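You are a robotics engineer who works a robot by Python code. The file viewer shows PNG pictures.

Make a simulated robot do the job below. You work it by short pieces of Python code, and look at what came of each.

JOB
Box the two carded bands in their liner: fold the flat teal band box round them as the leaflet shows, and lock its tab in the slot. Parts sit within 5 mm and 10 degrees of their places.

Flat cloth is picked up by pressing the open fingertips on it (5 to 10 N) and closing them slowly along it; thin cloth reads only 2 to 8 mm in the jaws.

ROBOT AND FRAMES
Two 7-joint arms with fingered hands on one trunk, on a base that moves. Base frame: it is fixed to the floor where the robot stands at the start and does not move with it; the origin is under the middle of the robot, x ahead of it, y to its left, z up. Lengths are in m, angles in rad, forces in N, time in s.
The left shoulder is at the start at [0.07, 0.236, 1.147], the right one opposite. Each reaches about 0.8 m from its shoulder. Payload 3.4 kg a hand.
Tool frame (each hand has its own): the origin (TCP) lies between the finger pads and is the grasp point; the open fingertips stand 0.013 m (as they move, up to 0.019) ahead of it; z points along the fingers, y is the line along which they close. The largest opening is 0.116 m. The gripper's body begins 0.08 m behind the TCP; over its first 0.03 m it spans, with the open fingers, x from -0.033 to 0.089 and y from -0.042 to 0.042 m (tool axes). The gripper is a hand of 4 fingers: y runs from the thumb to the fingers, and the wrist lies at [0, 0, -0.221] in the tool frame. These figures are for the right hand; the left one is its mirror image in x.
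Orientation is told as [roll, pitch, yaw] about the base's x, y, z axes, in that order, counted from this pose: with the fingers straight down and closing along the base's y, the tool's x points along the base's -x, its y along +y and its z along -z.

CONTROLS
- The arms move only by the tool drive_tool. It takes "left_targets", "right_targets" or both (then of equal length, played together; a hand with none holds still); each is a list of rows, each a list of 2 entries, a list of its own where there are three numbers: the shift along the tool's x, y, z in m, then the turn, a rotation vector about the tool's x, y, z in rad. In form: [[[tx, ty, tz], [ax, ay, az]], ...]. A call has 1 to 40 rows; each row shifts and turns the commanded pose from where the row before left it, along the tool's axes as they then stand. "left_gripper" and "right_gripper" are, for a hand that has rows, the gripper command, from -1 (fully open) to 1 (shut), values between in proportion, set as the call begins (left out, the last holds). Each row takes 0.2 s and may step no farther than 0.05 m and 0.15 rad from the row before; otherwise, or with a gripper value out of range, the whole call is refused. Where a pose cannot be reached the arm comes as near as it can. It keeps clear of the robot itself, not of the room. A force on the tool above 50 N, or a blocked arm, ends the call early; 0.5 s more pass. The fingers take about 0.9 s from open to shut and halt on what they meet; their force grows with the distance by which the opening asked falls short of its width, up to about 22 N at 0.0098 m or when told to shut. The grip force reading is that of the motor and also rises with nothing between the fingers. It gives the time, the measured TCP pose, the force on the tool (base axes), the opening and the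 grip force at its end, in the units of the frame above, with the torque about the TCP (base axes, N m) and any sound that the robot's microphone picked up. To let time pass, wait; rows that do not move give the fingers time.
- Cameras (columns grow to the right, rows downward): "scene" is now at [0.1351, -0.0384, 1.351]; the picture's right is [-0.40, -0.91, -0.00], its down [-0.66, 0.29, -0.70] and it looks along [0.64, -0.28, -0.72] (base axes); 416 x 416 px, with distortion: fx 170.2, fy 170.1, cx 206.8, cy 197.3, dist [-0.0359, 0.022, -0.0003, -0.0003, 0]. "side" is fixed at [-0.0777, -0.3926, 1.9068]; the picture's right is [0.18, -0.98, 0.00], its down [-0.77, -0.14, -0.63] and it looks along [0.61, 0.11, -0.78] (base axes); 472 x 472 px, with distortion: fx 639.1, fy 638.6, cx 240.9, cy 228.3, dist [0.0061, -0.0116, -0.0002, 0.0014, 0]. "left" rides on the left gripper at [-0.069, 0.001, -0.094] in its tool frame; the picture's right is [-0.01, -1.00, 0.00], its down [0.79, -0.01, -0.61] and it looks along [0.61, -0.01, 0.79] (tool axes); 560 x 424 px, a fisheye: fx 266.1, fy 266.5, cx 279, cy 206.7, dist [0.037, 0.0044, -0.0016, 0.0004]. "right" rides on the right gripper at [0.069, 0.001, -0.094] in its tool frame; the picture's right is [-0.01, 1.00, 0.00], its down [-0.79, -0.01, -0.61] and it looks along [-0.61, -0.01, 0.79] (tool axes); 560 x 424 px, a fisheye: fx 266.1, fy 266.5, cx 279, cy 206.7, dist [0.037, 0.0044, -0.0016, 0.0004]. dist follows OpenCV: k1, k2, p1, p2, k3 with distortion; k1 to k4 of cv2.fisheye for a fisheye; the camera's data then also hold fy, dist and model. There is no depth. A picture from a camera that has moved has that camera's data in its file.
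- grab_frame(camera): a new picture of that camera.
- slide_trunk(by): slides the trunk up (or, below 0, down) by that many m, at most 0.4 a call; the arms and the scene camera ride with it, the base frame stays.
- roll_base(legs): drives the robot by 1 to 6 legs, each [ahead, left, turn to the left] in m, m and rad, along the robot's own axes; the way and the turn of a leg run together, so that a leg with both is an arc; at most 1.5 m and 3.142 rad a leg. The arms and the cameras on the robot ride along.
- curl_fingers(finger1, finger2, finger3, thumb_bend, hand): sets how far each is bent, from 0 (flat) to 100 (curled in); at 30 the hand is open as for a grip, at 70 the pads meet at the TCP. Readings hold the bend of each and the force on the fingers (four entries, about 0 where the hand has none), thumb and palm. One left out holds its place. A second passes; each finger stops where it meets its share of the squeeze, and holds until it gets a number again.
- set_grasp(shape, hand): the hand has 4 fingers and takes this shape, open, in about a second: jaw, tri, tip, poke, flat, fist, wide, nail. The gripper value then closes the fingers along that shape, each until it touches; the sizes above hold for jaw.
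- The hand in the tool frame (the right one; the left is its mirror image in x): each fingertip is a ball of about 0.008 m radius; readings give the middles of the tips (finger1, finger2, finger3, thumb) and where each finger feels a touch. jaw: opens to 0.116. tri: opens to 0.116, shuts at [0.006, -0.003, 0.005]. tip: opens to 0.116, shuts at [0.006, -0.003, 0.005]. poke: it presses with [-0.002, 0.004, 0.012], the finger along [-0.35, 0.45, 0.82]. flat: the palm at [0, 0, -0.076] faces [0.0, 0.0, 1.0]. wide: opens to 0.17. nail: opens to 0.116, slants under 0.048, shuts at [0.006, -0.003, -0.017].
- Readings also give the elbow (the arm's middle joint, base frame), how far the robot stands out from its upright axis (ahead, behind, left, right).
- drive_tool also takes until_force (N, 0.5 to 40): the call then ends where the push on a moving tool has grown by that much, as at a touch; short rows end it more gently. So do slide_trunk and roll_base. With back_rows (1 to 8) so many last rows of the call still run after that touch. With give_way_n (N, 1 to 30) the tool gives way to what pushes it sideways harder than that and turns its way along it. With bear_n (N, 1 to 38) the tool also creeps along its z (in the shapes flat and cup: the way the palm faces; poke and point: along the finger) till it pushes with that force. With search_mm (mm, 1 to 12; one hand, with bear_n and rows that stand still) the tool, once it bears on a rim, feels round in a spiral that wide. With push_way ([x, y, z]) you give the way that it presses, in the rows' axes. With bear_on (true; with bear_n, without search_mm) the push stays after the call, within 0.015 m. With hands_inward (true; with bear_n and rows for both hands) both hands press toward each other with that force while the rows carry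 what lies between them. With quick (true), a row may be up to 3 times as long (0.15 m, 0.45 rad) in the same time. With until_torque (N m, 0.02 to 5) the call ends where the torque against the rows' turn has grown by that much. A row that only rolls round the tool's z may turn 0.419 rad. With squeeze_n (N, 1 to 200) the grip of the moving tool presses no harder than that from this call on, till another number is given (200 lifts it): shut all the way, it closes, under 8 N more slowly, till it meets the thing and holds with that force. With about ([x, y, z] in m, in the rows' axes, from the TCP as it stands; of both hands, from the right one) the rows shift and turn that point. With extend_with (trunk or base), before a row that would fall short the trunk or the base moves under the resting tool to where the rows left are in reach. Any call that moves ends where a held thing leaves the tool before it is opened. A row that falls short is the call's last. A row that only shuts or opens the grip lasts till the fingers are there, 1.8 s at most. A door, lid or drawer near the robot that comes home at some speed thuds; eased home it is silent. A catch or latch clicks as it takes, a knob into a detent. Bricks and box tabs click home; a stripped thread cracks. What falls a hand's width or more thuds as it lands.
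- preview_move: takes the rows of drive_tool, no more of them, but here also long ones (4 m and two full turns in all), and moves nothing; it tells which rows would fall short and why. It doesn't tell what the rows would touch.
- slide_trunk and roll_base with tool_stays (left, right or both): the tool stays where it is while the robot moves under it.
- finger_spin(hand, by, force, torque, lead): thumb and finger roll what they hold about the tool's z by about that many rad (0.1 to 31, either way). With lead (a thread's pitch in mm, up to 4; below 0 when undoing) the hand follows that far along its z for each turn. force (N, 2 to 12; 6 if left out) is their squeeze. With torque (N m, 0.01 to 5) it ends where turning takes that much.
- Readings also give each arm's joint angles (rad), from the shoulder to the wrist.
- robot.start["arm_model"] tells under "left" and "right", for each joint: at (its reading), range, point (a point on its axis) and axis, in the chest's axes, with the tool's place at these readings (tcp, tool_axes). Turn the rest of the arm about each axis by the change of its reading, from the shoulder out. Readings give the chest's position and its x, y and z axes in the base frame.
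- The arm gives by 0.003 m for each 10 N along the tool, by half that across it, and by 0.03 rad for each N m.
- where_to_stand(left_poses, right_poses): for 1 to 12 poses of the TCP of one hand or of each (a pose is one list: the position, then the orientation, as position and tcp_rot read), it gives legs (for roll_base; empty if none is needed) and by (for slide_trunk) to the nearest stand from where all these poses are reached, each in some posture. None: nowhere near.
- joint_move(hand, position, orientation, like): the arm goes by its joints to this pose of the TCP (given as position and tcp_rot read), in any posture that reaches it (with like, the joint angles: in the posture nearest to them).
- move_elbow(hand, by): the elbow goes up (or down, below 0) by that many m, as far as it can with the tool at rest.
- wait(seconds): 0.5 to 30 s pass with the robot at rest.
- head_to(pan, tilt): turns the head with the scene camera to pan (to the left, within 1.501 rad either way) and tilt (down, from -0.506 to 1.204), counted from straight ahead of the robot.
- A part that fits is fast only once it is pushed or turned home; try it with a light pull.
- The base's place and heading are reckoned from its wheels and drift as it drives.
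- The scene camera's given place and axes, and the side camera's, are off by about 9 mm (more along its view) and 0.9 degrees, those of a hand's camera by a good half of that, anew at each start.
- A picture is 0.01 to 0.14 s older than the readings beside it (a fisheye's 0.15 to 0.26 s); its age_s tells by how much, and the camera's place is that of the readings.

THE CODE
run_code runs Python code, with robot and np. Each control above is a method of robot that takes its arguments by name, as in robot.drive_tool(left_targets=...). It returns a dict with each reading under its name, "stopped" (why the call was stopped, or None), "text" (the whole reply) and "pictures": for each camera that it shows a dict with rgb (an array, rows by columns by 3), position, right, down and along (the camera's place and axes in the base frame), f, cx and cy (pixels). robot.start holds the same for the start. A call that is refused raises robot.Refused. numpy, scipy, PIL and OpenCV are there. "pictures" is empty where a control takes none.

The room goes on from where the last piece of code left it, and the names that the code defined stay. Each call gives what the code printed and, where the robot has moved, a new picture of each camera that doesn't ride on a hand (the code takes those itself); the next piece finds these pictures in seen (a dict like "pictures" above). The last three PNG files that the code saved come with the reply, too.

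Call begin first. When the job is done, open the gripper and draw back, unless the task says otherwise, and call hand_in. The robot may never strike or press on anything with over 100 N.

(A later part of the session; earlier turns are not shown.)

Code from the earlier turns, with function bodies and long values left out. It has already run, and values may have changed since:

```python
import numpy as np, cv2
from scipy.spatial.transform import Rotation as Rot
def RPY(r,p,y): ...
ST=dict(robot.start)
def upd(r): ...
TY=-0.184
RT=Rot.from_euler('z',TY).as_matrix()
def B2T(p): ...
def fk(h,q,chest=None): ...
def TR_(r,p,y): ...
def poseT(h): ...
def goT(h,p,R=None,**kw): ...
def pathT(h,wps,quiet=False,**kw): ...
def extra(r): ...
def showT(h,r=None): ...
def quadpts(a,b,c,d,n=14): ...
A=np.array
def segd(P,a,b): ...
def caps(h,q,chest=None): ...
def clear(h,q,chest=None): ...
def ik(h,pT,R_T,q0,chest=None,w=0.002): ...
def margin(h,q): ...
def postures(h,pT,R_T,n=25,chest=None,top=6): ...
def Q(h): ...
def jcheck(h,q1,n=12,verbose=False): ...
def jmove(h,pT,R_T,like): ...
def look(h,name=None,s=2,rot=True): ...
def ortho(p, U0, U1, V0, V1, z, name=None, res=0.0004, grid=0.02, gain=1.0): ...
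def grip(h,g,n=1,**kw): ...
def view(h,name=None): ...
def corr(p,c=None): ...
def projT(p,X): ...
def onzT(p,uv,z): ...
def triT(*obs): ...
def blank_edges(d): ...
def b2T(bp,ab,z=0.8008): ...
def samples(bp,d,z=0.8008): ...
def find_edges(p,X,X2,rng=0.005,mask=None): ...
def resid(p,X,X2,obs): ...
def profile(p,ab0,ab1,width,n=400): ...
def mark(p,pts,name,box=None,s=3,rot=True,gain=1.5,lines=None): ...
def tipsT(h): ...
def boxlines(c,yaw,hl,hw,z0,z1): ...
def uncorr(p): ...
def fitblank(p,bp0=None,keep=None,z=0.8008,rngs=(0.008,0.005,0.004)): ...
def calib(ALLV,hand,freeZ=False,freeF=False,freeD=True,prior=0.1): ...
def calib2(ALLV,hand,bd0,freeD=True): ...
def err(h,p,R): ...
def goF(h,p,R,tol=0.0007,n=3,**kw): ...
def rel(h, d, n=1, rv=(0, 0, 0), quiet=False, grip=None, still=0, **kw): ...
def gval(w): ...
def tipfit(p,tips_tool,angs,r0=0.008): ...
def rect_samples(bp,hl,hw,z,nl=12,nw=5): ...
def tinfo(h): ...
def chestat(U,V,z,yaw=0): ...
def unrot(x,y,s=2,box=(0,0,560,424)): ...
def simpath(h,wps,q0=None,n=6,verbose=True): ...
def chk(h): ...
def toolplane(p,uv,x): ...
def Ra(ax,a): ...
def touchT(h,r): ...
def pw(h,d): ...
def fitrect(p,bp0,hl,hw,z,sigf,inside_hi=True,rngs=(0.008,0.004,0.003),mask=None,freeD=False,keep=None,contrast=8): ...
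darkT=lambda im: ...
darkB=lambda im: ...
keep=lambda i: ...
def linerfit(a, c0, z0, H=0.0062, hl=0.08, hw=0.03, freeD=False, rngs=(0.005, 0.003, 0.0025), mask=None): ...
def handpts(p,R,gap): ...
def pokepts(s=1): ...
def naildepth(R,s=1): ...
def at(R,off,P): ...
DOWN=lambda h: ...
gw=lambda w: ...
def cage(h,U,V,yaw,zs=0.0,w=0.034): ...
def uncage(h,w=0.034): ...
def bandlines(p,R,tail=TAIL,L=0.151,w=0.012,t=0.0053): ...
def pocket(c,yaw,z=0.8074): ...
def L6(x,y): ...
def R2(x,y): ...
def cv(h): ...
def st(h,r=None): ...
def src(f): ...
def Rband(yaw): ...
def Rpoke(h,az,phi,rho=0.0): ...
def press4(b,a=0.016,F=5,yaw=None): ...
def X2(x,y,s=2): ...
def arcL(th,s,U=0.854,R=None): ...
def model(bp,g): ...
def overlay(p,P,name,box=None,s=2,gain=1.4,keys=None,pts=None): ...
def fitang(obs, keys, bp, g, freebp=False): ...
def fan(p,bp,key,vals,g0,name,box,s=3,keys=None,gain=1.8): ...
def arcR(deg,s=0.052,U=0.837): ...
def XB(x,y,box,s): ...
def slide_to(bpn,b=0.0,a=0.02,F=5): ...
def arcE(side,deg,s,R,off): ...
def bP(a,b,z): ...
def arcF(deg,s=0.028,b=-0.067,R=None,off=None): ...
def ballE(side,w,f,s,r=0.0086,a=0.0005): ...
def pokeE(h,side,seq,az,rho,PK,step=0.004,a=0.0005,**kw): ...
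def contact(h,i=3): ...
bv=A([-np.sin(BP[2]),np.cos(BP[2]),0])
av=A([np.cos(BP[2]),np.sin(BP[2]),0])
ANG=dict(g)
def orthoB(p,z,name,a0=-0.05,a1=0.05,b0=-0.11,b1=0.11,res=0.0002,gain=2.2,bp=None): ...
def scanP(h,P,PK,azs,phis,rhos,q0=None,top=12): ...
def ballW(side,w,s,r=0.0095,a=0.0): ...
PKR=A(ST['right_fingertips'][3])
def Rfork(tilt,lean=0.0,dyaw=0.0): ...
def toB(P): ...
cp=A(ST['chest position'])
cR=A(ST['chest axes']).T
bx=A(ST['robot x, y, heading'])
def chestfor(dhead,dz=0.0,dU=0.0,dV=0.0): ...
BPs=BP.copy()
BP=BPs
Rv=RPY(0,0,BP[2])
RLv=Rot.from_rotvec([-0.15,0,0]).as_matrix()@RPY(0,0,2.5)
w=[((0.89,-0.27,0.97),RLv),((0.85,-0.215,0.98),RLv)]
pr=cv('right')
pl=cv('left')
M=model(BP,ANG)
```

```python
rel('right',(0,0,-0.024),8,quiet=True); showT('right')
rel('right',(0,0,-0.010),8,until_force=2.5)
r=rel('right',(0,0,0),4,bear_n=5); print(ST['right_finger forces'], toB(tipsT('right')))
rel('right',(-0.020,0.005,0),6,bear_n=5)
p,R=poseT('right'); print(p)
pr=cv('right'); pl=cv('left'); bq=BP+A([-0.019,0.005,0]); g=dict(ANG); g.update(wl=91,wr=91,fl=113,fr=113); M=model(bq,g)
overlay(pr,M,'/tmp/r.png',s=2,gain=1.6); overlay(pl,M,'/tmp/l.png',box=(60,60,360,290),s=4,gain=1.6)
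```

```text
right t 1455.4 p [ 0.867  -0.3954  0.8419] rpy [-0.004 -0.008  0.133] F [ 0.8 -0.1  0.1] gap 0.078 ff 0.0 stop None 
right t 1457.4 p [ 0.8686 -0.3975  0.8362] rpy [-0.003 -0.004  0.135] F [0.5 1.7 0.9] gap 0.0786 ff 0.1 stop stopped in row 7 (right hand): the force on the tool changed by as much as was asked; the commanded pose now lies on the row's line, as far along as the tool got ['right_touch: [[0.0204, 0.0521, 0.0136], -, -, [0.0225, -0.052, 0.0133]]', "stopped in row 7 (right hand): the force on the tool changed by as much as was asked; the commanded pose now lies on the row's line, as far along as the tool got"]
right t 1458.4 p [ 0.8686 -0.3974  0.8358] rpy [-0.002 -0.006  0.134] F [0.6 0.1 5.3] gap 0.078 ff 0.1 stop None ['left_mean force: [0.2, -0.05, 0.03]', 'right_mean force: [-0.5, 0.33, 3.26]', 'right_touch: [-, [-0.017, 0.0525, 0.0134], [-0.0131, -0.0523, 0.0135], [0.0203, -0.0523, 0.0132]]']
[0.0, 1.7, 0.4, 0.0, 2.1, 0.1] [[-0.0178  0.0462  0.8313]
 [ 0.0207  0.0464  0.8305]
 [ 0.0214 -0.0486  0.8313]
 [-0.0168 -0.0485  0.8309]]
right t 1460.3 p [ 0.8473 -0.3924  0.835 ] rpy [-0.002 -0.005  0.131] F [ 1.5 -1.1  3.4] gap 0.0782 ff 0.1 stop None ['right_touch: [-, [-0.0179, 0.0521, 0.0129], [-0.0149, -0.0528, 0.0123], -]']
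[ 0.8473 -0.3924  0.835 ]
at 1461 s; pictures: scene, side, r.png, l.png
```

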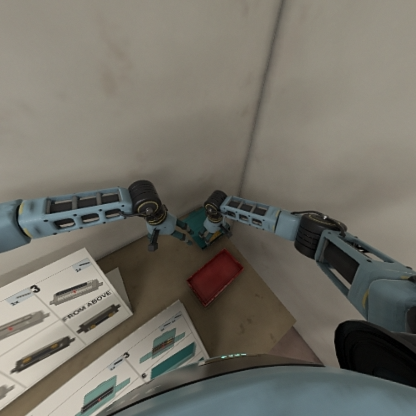

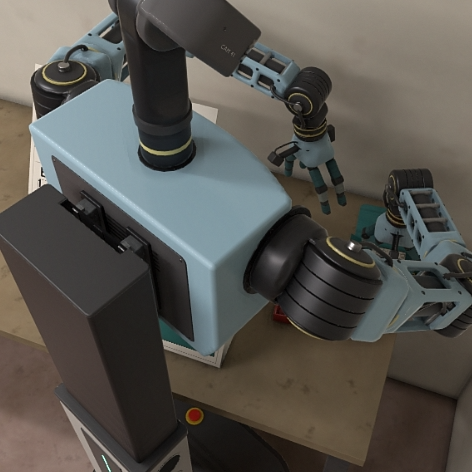

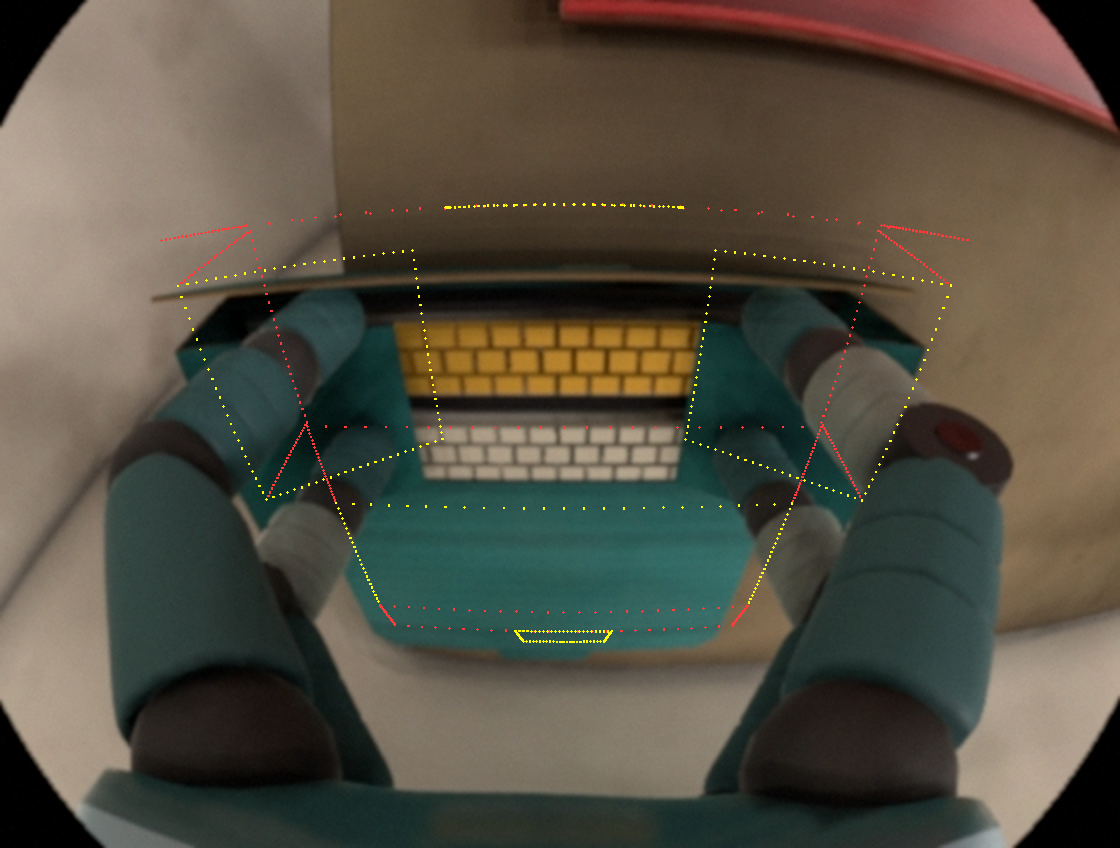

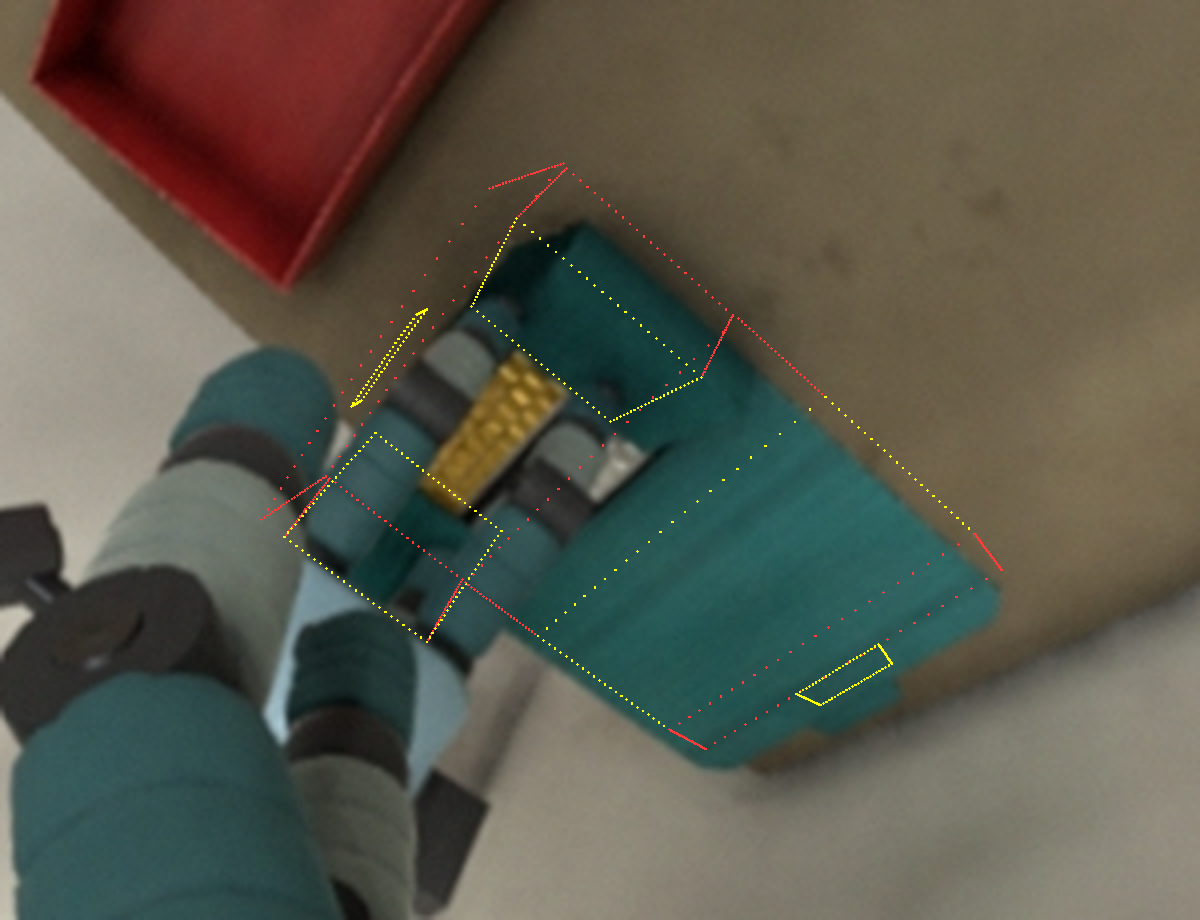

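```python
rel('right',(0.008,0.0,0.004),3); rel('right',(0.008,0,0.02),4); rel('right',(0,0,0.04),2)
upd(robot.wait(seconds=1))
pr=cv('right'); pl=cv('left'); M=model(BP,ANG)
overlay(pr,M,'/tmp/r.png',box=(120,50,440,310),s=4,gain=1.6); overlay(pl,M,'/tmp/l.png',box=(60,60,360,290),s=4,gain=1.6)
```

```text
right t 1462.4 p [ 0.8563 -0.3915  0.8375] rpy [-0.003 -0.002  0.134] F [-0.2  0.4 -0.3] gap 0.0787 ff 0.0 stop None ['right_touch: [[0.0166, 0.051, 0.0133], -, -, -]']
right t 1463.8 p [ 0.8637 -0.3926  0.8572] rpy [-0.006 -0.004  0.133] F [-0.3  0.2  0.4] gap 0.0792 ff 0.1 stop None []
right t 1464.7 p [ 0.8638 -0.3924  0.8971] rpy [-0.006 -0.006  0.133] F [-0.5 -0.1 -0.2] gap 0.0792 ff 0.1 stop None []
at 1467 s; pictures: scene, side, r.png, l.png
```

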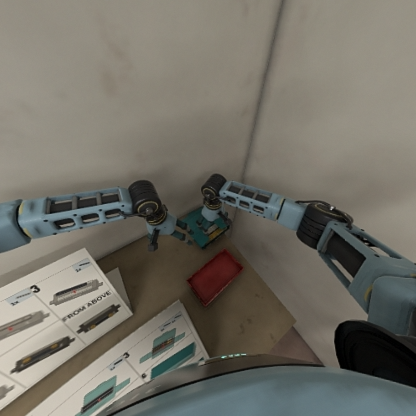

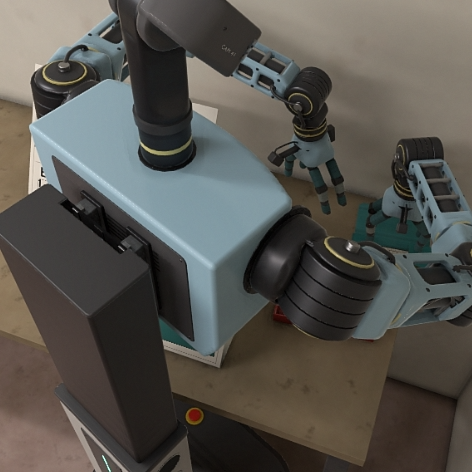

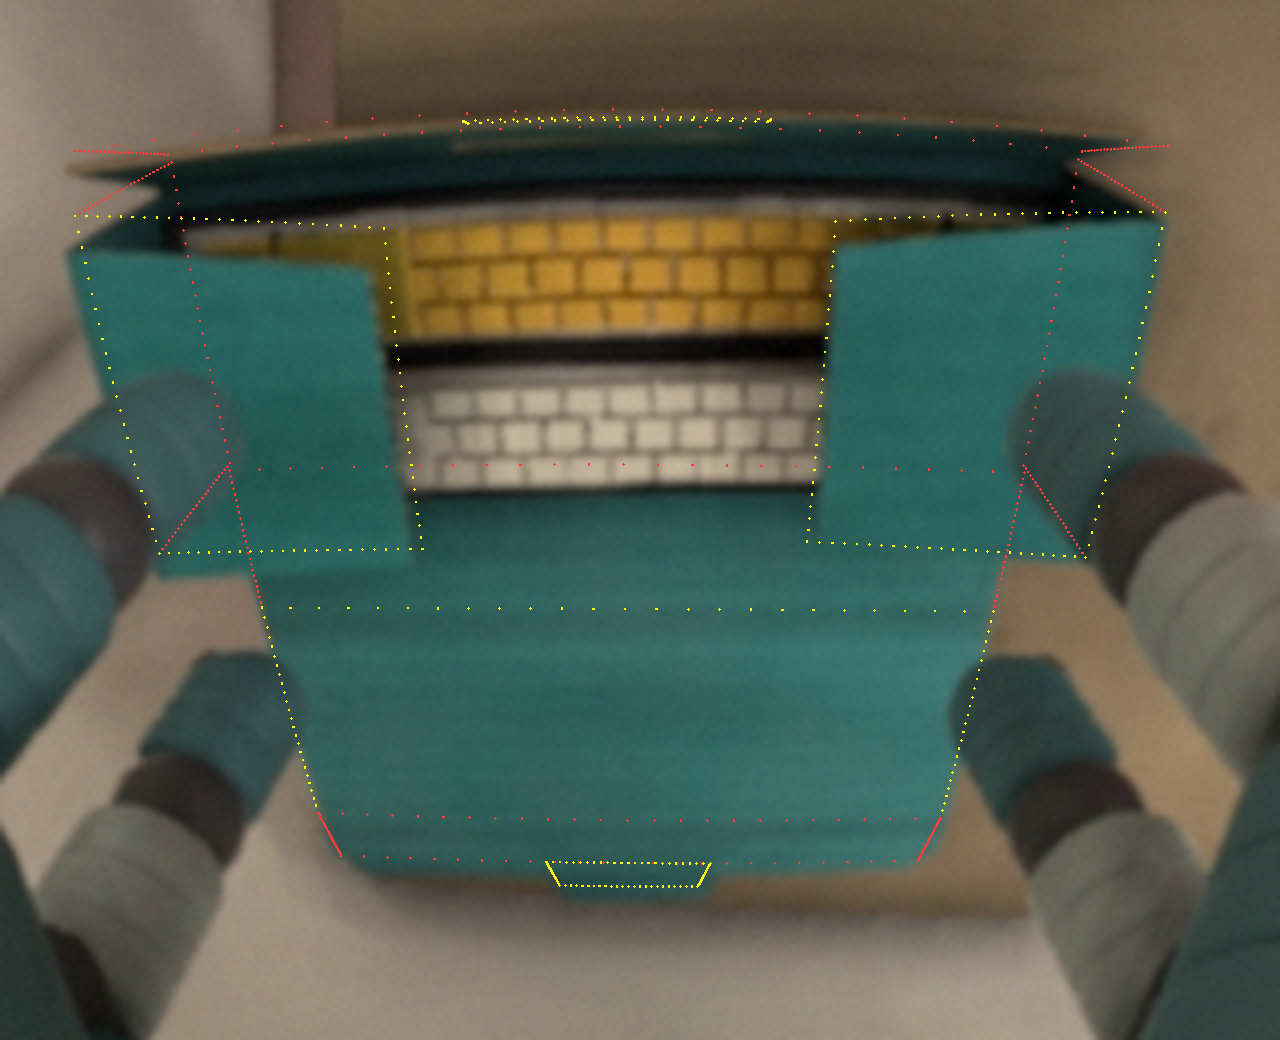

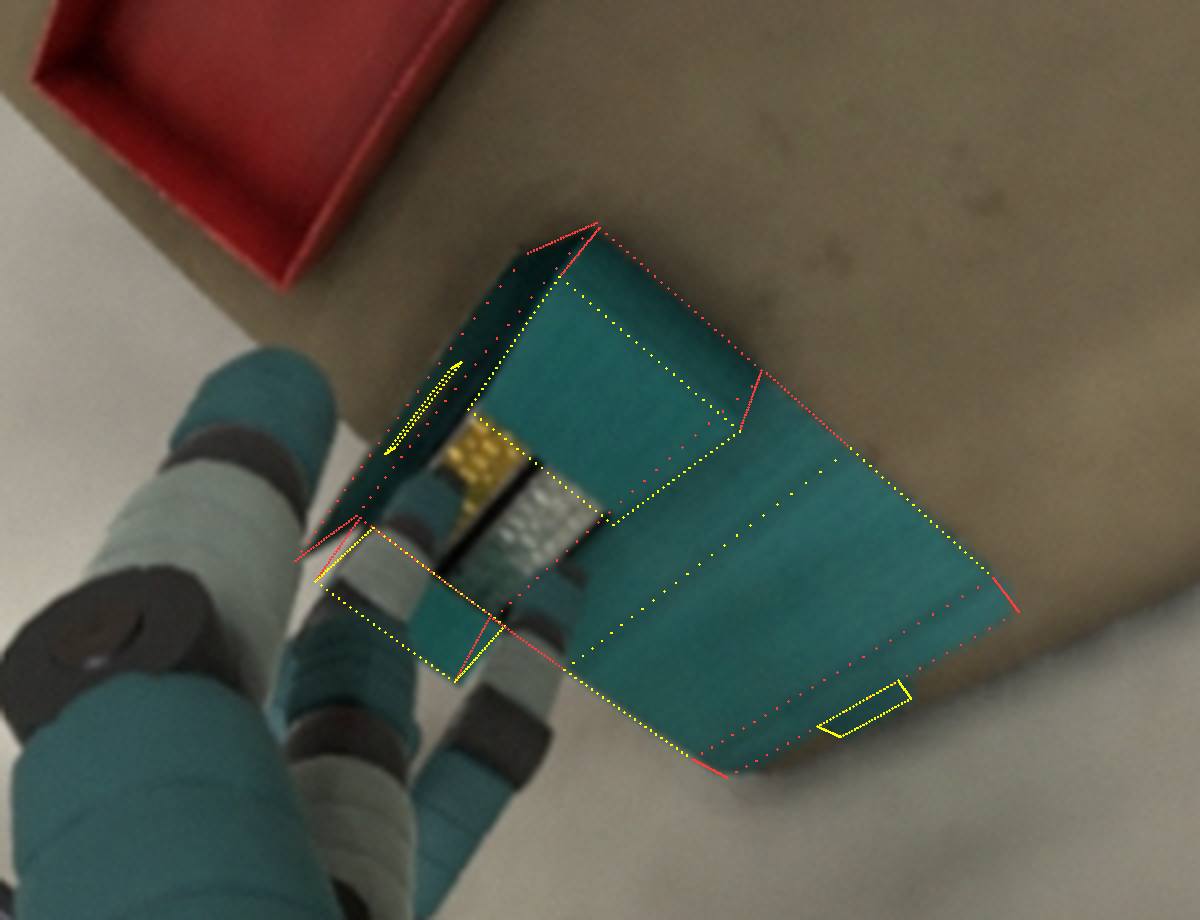

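```python
bR4=(120,50,440,310); bL=(60,60,360,290)
obs=[(pr,XB(68,170,bR4,4),'front',1),(pr,XB(1150,136,bR4,4),'front',2),(pr,XB(68,252,bR4,4),'wr',1),(pr,XB(160,578,bR4,4),'wr',2),(pr,XB(372,271,bR4,4),'fr',1),(pr,XB(415,566,bR4,4),'fr',2),
     (pr,XB(1165,217,bR4,4),'wl',1),(pr,XB(836,247,bR4,4),'fl',1),(pr,XB(1085,563,bR4,4),'wl',2),(pr,XB(160,188,bR4,4),'front',0),(pr,XB(1068,162,bR4,4),'front',3),(pr,XB(565,899,bR4,4),'tab',1),(pr,XB(703,899,bR4,4),'tab',2),
     (pl,XB(597,222,bL,4),'front',3),(pl,XB(522,252,bL,4),'front',2)]
bpn,g=fitang(obs,['wl','fl','wr','fr','front'],BP,ANG,freebp=True); BP=bpn; ANG=g
def axes():
    global av,bv
    bv=A([-np.sin(BP[2]),np.cos(BP[2]),0]); av=A([np.cos(BP[2]),np.sin(BP[2]),0])
axes()
Rd=Rot.from_rotvec(-bv*0.27).as_matrix()@RPY(0,0,BP[2]); print(Rd[:,2])
NT=A([0.019,0,0.005])
simpath('right',[(at(Rd,NT,bP(0.058,0.008,0.88)),Rd),(at(Rd,NT,bP(0.058,0.008,0.809)),Rd)])
```

```text
{'wl': 83.7, 'fl': 89.7, 'wr': 85.1, 'fr': 88.0, 'front': 70.4} [ 0.8706 -0.3973  0.1577] res px [-0.3 -0.2  0.3 -0.1 -0.1  0.2  0.2  0.4 -0.8 -2.7  0.6  1.5 -1.1  1.5  0.1 -0.1  0.9  0.6  0.5 -0.5  0.2 -0.4  0.9 -0.9  0.7 -1.2 -0.   2.7 -0.3
  1. ]
[ 0.2634  0.0419 -0.9638]
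[ 0.9434 -0.3777  0.8899] 0.0 [ 0.98  0.32 -1.25  1.12 -2.19  1.16  1.83] 0.67 (np.float64(0.054), 'fing-wall') worst (np.float64(0.054), 'fing-wall')
[ 0.9434 -0.3777  0.8189] 0.0 [ 0.91  0.19 -1.28  0.83 -2.2   0.98  1.72] 0.59 (np.float64(0.054), 'fing-wall') worst (np.float64(0.054), 'fing-wall')
at 1467 s; pictures: none, as the robot has not moved
```

```python
goT('right',at(Rd,NT,bP(0.058,0.008,0.885)),Rd,grip=gval(0.112))
goF('right',at(Rd,NT,bP(0.058,0.008,0.822)),Rd,step=0.012)
print(toB(tipsT('right')))
rel('right',(0,0,-0.014),8,until_force=2.5,quiet=True)
r=rel('right',(0,0,0),5,bear_n=7,push_way=DOWN('right')); print(ST['right_finger forces'], toB(tipsT('right')))
p0,_=poseT('right')
rel('right',(-0.022,0.004,0),7,bear_n=7,push_way=DOWN('right'))
p,R=poseT('right'); print(p-p0)
pr=cv('right'); pl=cv('left'); bq=BP+A([*(p-p0)[:2],0]); M=model(bq,ANG)
overlay(pr,M,'/tmp/r.png',s=2,gain=1.6); overlay(pl,M,'/tmp/l.png',box=bL,s=4,gain=1.6)
```

```text
right t 1467.9 p [ 0.943  -0.3763  0.8961] rpy [ 0.004 -0.265  0.16 ] F [-0.5  0.6  1. ] gap 0.1129 ff 0.1 stop None []
right t 1471.3 p [ 0.9434 -0.3776  0.8326] rpy [ 0.006 -0.265  0.15 ] F [-0.3 -0.8 -0.1] gap 0.1129 ff 0.1 stop None []
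[[ 0.0584  0.0716  0.8235]
 [ 0.095   0.0723  0.8332]
 [ 0.094  -0.056   0.832 ]
 [ 0.0572 -0.0566  0.8221]]
right t 1475.2 p [ 0.943  -0.3776  0.8162] rpy [ 0.003 -0.263  0.15 ] F [-0.9  0.8  6.6] gap 0.1112 ff 0.1 stop None ['left_mean force: [-0.08, -0.25, -0.11]', 'right_mean force: [-0.64, 0.18, 6.12]', 'right_touch: [[0.0212, 0.0672, 0.0107], -, -, [0.0221, -0.0688, 0.01]]']
[2.1, 0.0, 0.0, 0.0, 4.5, 0.1] [[ 0.0581  0.0726  0.808 ]
 [ 0.0947  0.0722  0.8166]
 [ 0.0936 -0.056   0.8158]
 [ 0.0575 -0.0564  0.8081]]
right t 1477.2 p [ 0.9242 -0.3743  0.8168] rpy [ 0.    -0.268  0.155] F [ 4.  -0.3  7.6] gap 0.1116 ff 0.1 stop None ['right_touch: [[0.0218, 0.0694, 0.0102], -, -, [0.0236, -0.0694, 0.0098]]']
[-0.0188  0.0033  0.0006]
at 1478 s; pictures: scene, side, r.png, l.png
```

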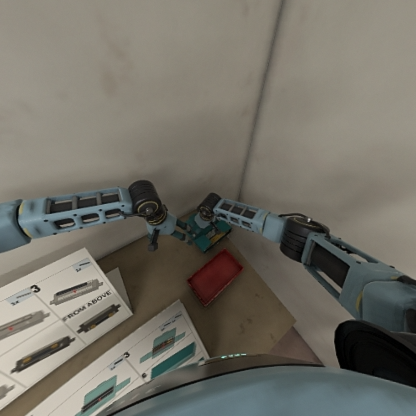

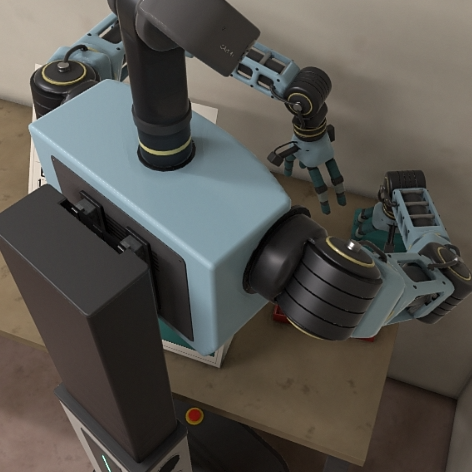

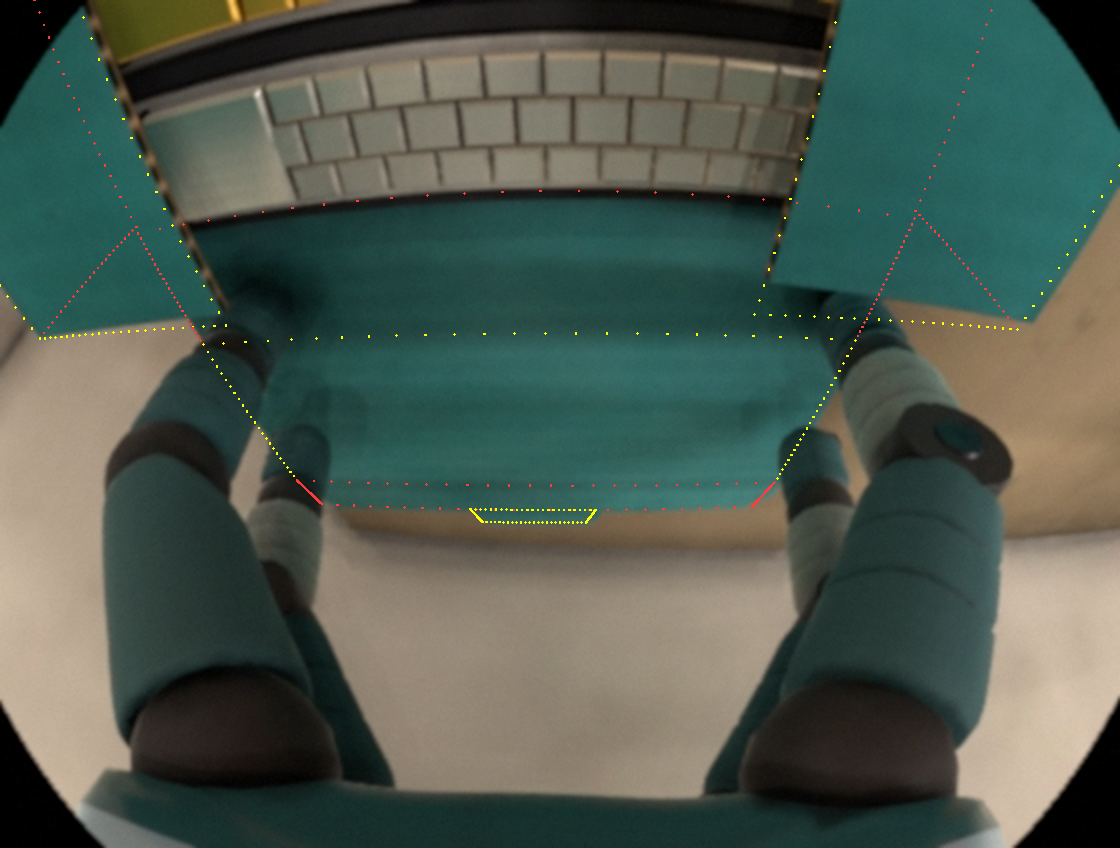

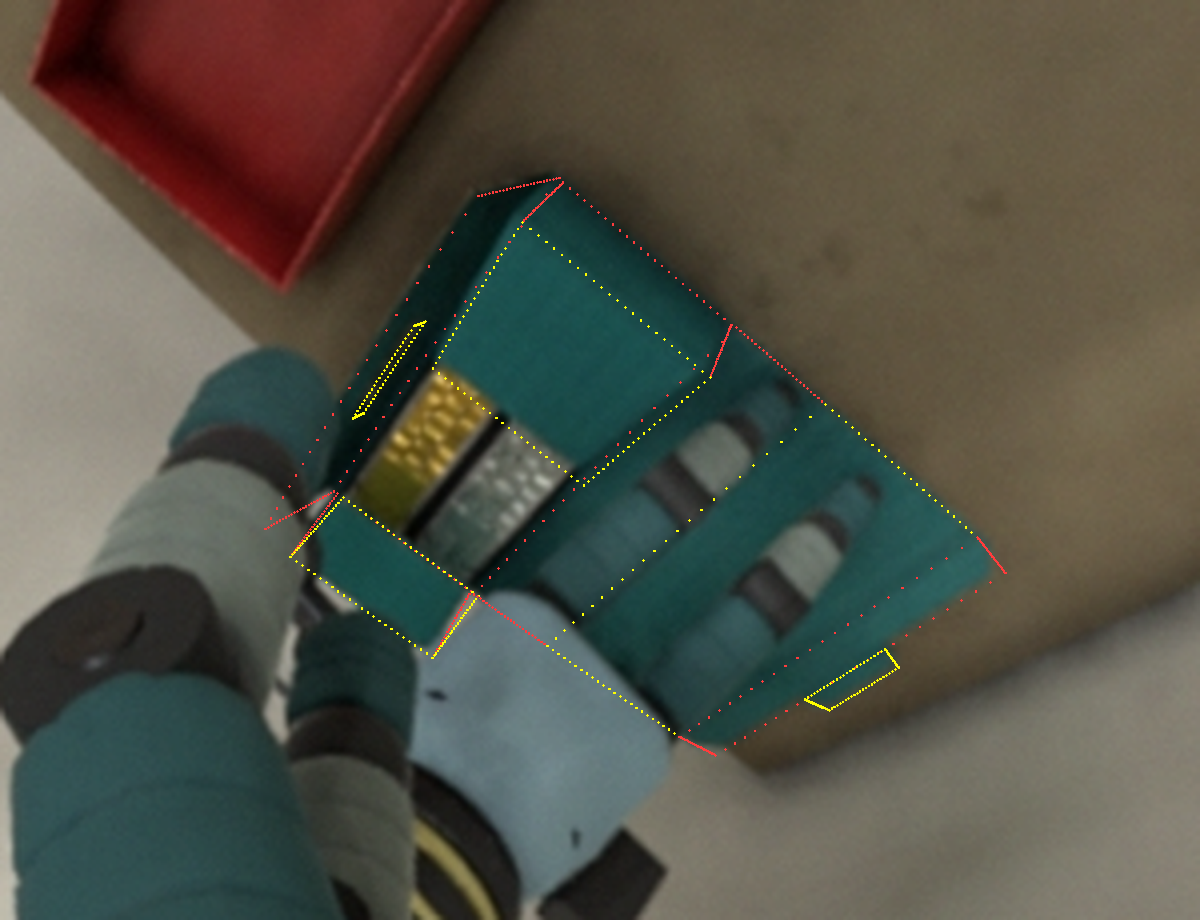

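```python
BP=bq.copy(); axes()
def drag(h,bpn,F=7,steps=3):
    global BP
    p,R=poseT(h); loc=toB(p); b0=BP.copy(); yaw_prev=0
    prev=p.copy()
    for k in range(1,steps+1):
        bk=b0+(A(bpn)-b0)*k/steps
        P=b2T(bk,loc[None,:2])[0]; d=P-prev; d[2]=0
        n=int(max(5,np.linalg.norm(d)/0.004,abs(bpn[2]-b0[2])/steps/0.025))
        rel(h,d,n,rv=(0,0,(bpn[2]-b0[2])/steps),bear_n=F,push_way=DOWN(h),quiet=True); prev=P
    p1,R1=poseT(h); dy=Rot.from_matrix(R1@R.T).as_rotvec()[2]
    y=b0[2]+dy; c,s=np.cos(y),np.sin(y)
    BP=A([p1[0]-(c*loc[0]-s*loc[1]),p1[1]-(s*loc[0]+c*loc[1]),y]); axes(); showT(h); print('BP',BP)
drag('right',(0.845,-0.385,-0.29))
rel('right',(0,0,0.01),3); rel('right',A([0,0,0.08]),3)
pr=cv('right'); pl=cv('left'); M=model(BP,ANG)
overlay(pr,M,'/tmp/r.png',s=2,gain=1.6); overlay(pl,M,'/tmp/l.png',box=bL,s=4,gain=1.6)
```

```text
right t 1482.9 p [ 0.9168 -0.3964  0.8186] rpy [ 0.002 -0.263 -0.279] F [ 1.9  2.  10.1] gap 0.1123 ff 0.1 stop None 
BP [ 0.843  -0.3839 -0.2757]
right t 1483.9 p [ 0.9147 -0.3986  0.8252] rpy [ 0.003 -0.261 -0.287] F [ 0.6  0.  -0.6] gap 0.1124 ff 0.1 stop None []
right t 1485.1 p [ 0.9153 -0.3968  0.9032] rpy [ 0.002 -0.267 -0.295] F [-0.3  0.5 -0.2] gap 0.1132 ff 0.1 stop None []
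at 1486 s; pictures: scene, side, r.png, l.png
```

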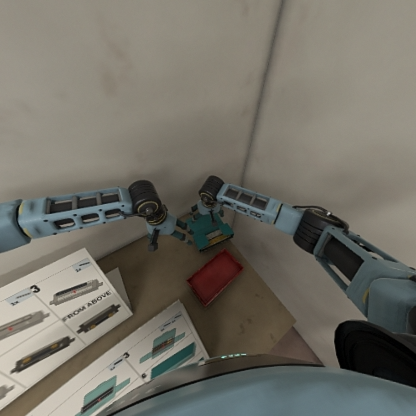

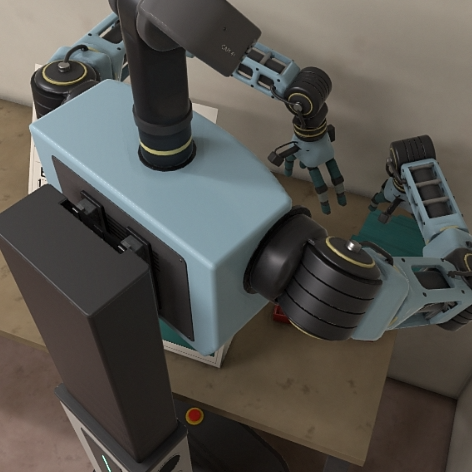

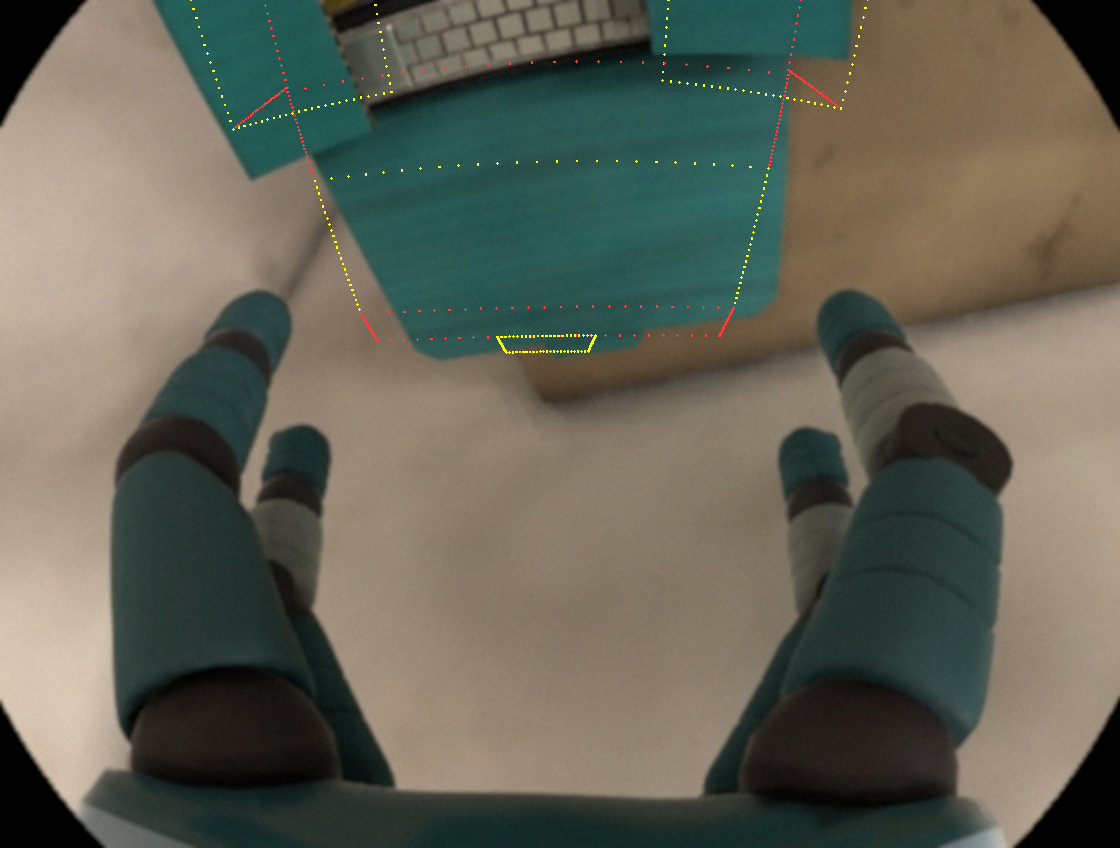

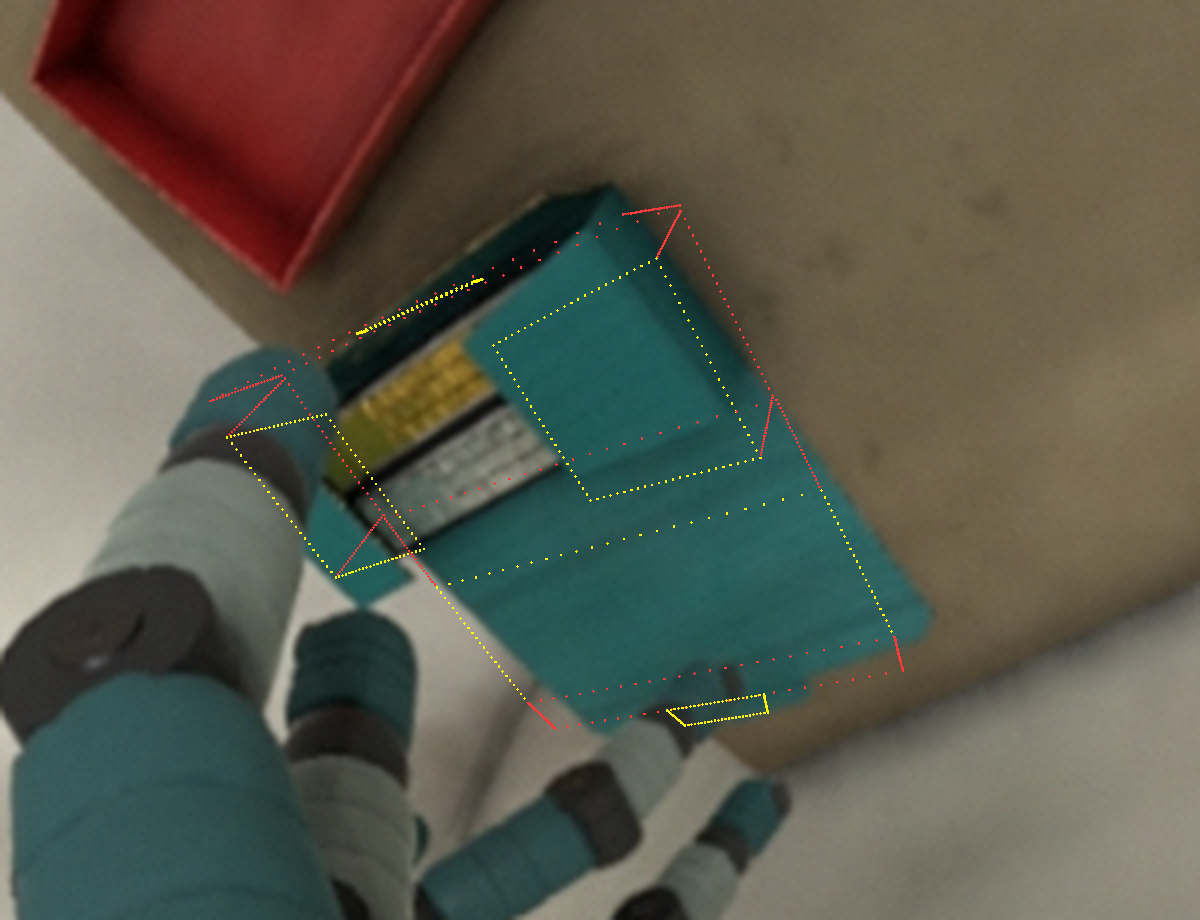

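```python
obs=[(pl,XB(612,183,bL,4),'front',3),(pl,XB(545,195,bL,4),'front',2),(pl,XB(466,342,bL,4),'fl',1),(pl,XB(362,603,bL,4),'wr',2),(pl,XB(412,578,bL,4),'fr',2),
     (pr,X2(252,180),'wr',2),(pr,X2(372,130),'fr',2),(pr,X2(848,58),'wl',2),(pr,X2(653,54),'fl',2),(pr,X2(637,346),'tab',2)]
bpn,g=fitang(obs,['wl','fl','wr','fr','front'],A([0.843,-0.395,-0.08]),ANG,freebp=True); BP=bpn; axes()
goT('right',bP(0.0,0.0,0.915),RPY(0,0,BP[2]))
pr=cv('right'); M=model(BP,ANG); overlay(pr,M,'/tmp/r.png',box=bR4,s=4,gain=1.6)
for az,phi,rho in ((1.45,0.98,-0.38),(1.3,1.0,-0.38),(1.35,1.05,-0.4)):
    R=Rpoke('right',az,phi,rho); P=bP(0.09,-0.079,0.783); q,e=ik('right',at(R,PKR,P),R,A([0.83,0.34,-1.05,0.57,-1.69,0.86,0.58])); print('R',P.round(3),az,phi,rho,round(e,4),q.round(2),clear('right',q))
```

```text
{'wl': 81.3, 'fl': 97.7, 'wr': 83.7, 'fr': 80.9, 'front': 71.0} [ 0.8425 -0.3914 -0.0937] res px [ 0.5 -0.1 -0.1  0.  -1.3 -1.6 -0.2  2.   1.6  1.5 -1.4 -1.1  0.9  0.8  0.  -0.1  0.1  0.4 -0.3 -1.1]
right t 1487.2 p [ 0.8438 -0.394   0.9162] rpy [ 0.001 -0.007 -0.091] F [-0.1  0.6 -0.2] gap 0.1132 ff 0.1 stop None []
R [ 0.925 -0.478  0.783] 1.45 0.98 -0.38 0.0142 [ 0.94  0.16 -0.99  0.2  -1.62  0.96  0.14] (np.float64(0.034), 'cam-table')
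R [ 0.925 -0.478  0.783] 1.3 1.0 -0.38 0.0052 [ 0.93  0.16 -0.97  0.2  -1.61  0.91  0.25] (np.float64(0.028), 'cam-table')
R [ 0.925 -0.478  0.783] 1.35 1.05 -0.4 0.0114 [ 0.92  0.18 -0.94  0.2  -1.56  0.94  0.14] (np.float64(0.025), 'cam-table')
at 1488 s; pictures: scene, side, r.png
```

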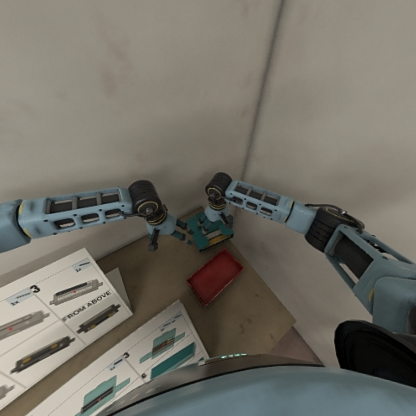

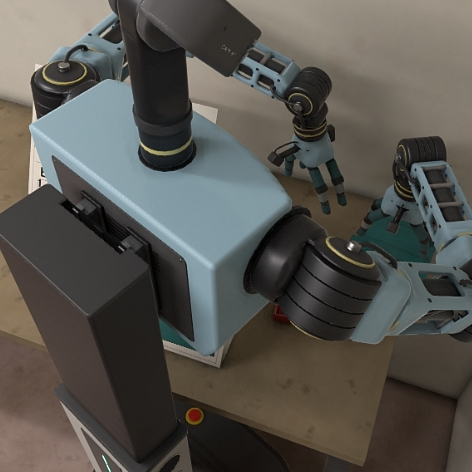

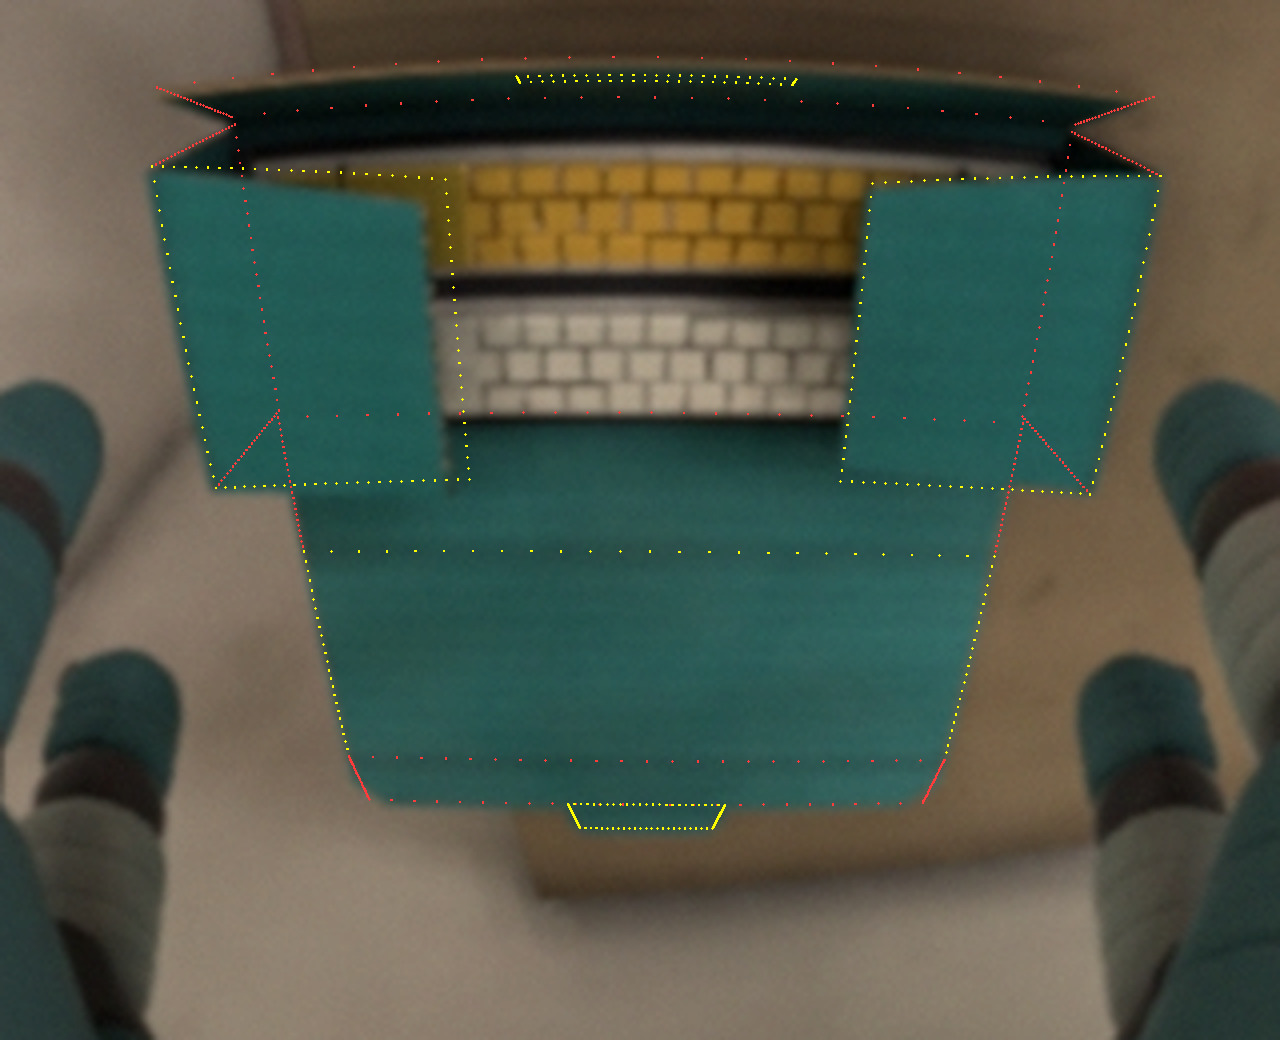

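```python
ANG.update(wr=84,fr=81,wl=83,fl=92,front=71)
Rd=Rot.from_rotvec(-bv*0.27).as_matrix()@Rot.from_rotvec(av*0.012).as_matrix()@RPY(0,0,BP[2])
goT('right',at(Rd,NT,bP(0.058,0.012,0.885)),Rd,grip=gval(0.108))
goF('right',at(Rd,NT,bP(0.058,0.012,0.820)),Rd,step=0.012)
print(toB(tipsT('right')))
rel('right',(0,0,-0.014),8,until_force=2.5,quiet=True)
r=rel('right',(0,0,0),5,bear_n=8,push_way=DOWN('right')); print(ST['right_finger forces'])
drag('right',(0.842,-0.383,-0.34),F=8,steps=2); print(ST['right_finger forces'])
rel('right',(0,0,0.01),3); rel('right',A([0,0,0.07]),3)
goT('right',bP(0.0,0.0,0.915),RPY(0,0,BP[2]))
pr=cv('right'); pl=cv('left'); M=model(BP,ANG); overlay(pr,M,'/tmp/r.png',box=bR4,s=4,gain=1.6); overlay(pl,M,'/tmp/l.png',box=bL,s=4,gain=1.6)
```

```text
right t 1488.8 p [ 0.9195 -0.3855  0.8947] rpy [ 0.011 -0.267 -0.089] F [ 0.3 -0.  -0.8] gap 0.1078 ff 0.0 stop None []
right t 1492.3 p [ 0.9175 -0.3878  0.8305] rpy [ 0.014 -0.279 -0.099] F [0.2 0.6 0.1] gap 0.1077 ff 0.0 stop None []
[[ 0.0572  0.073   0.8212]
 [ 0.0939  0.0722  0.8319]
 [ 0.0946 -0.0511  0.8302]
 [ 0.0589 -0.0518  0.8202]]
right t 1495.9 p [ 0.9198 -0.3873  0.8183] rpy [ 0.005 -0.278 -0.094] F [1.2 0.4 7. ] gap 0.1062 ff 0.1 stop None ['left_mean force: [0.07, -0.06, -0.15]', 'right_mean force: [0.13, 0.52, 5.41]', 'right_touch: [[0.0226, 0.0656, 0.0115], -, -, [0.0231, -0.0692, 0.0099]]']
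[1.7, 0.0, 0.0, 0.0, 6.0, 0.1]
right t 1499.2 p [ 0.9179 -0.3967  0.8182] rpy [ 0.007 -0.276 -0.34 ] F [2.7 0.7 8.1] gap 0.1078 ff 0.9 stop None 
BP [ 0.8419 -0.3819 -0.3392]
[0.8, 0.0, 0.1, 0.1, 6.7, 0.0]
right t 1500.3 p [ 0.9173 -0.3984  0.8242] rpy [ 0.015 -0.278 -0.348] F [-0.9  0.3 -0.6] gap 0.1091 ff 0.1 stop None []
right t 1501.4 p [ 0.9168 -0.3975  0.8962] rpy [ 0.013 -0.277 -0.348] F [0.2 0.4 0.8] gap 0.1091 ff 0.1 stop None []
right t 1502.5 p [ 0.8407 -0.38    0.9138] rpy [ 0.     0.    -0.336] F [-0.6  0.5  0.1] gap 0.1091 ff 0.0 stop None []
at 1504 s; pictures: scene, side, r.png, l.png
```

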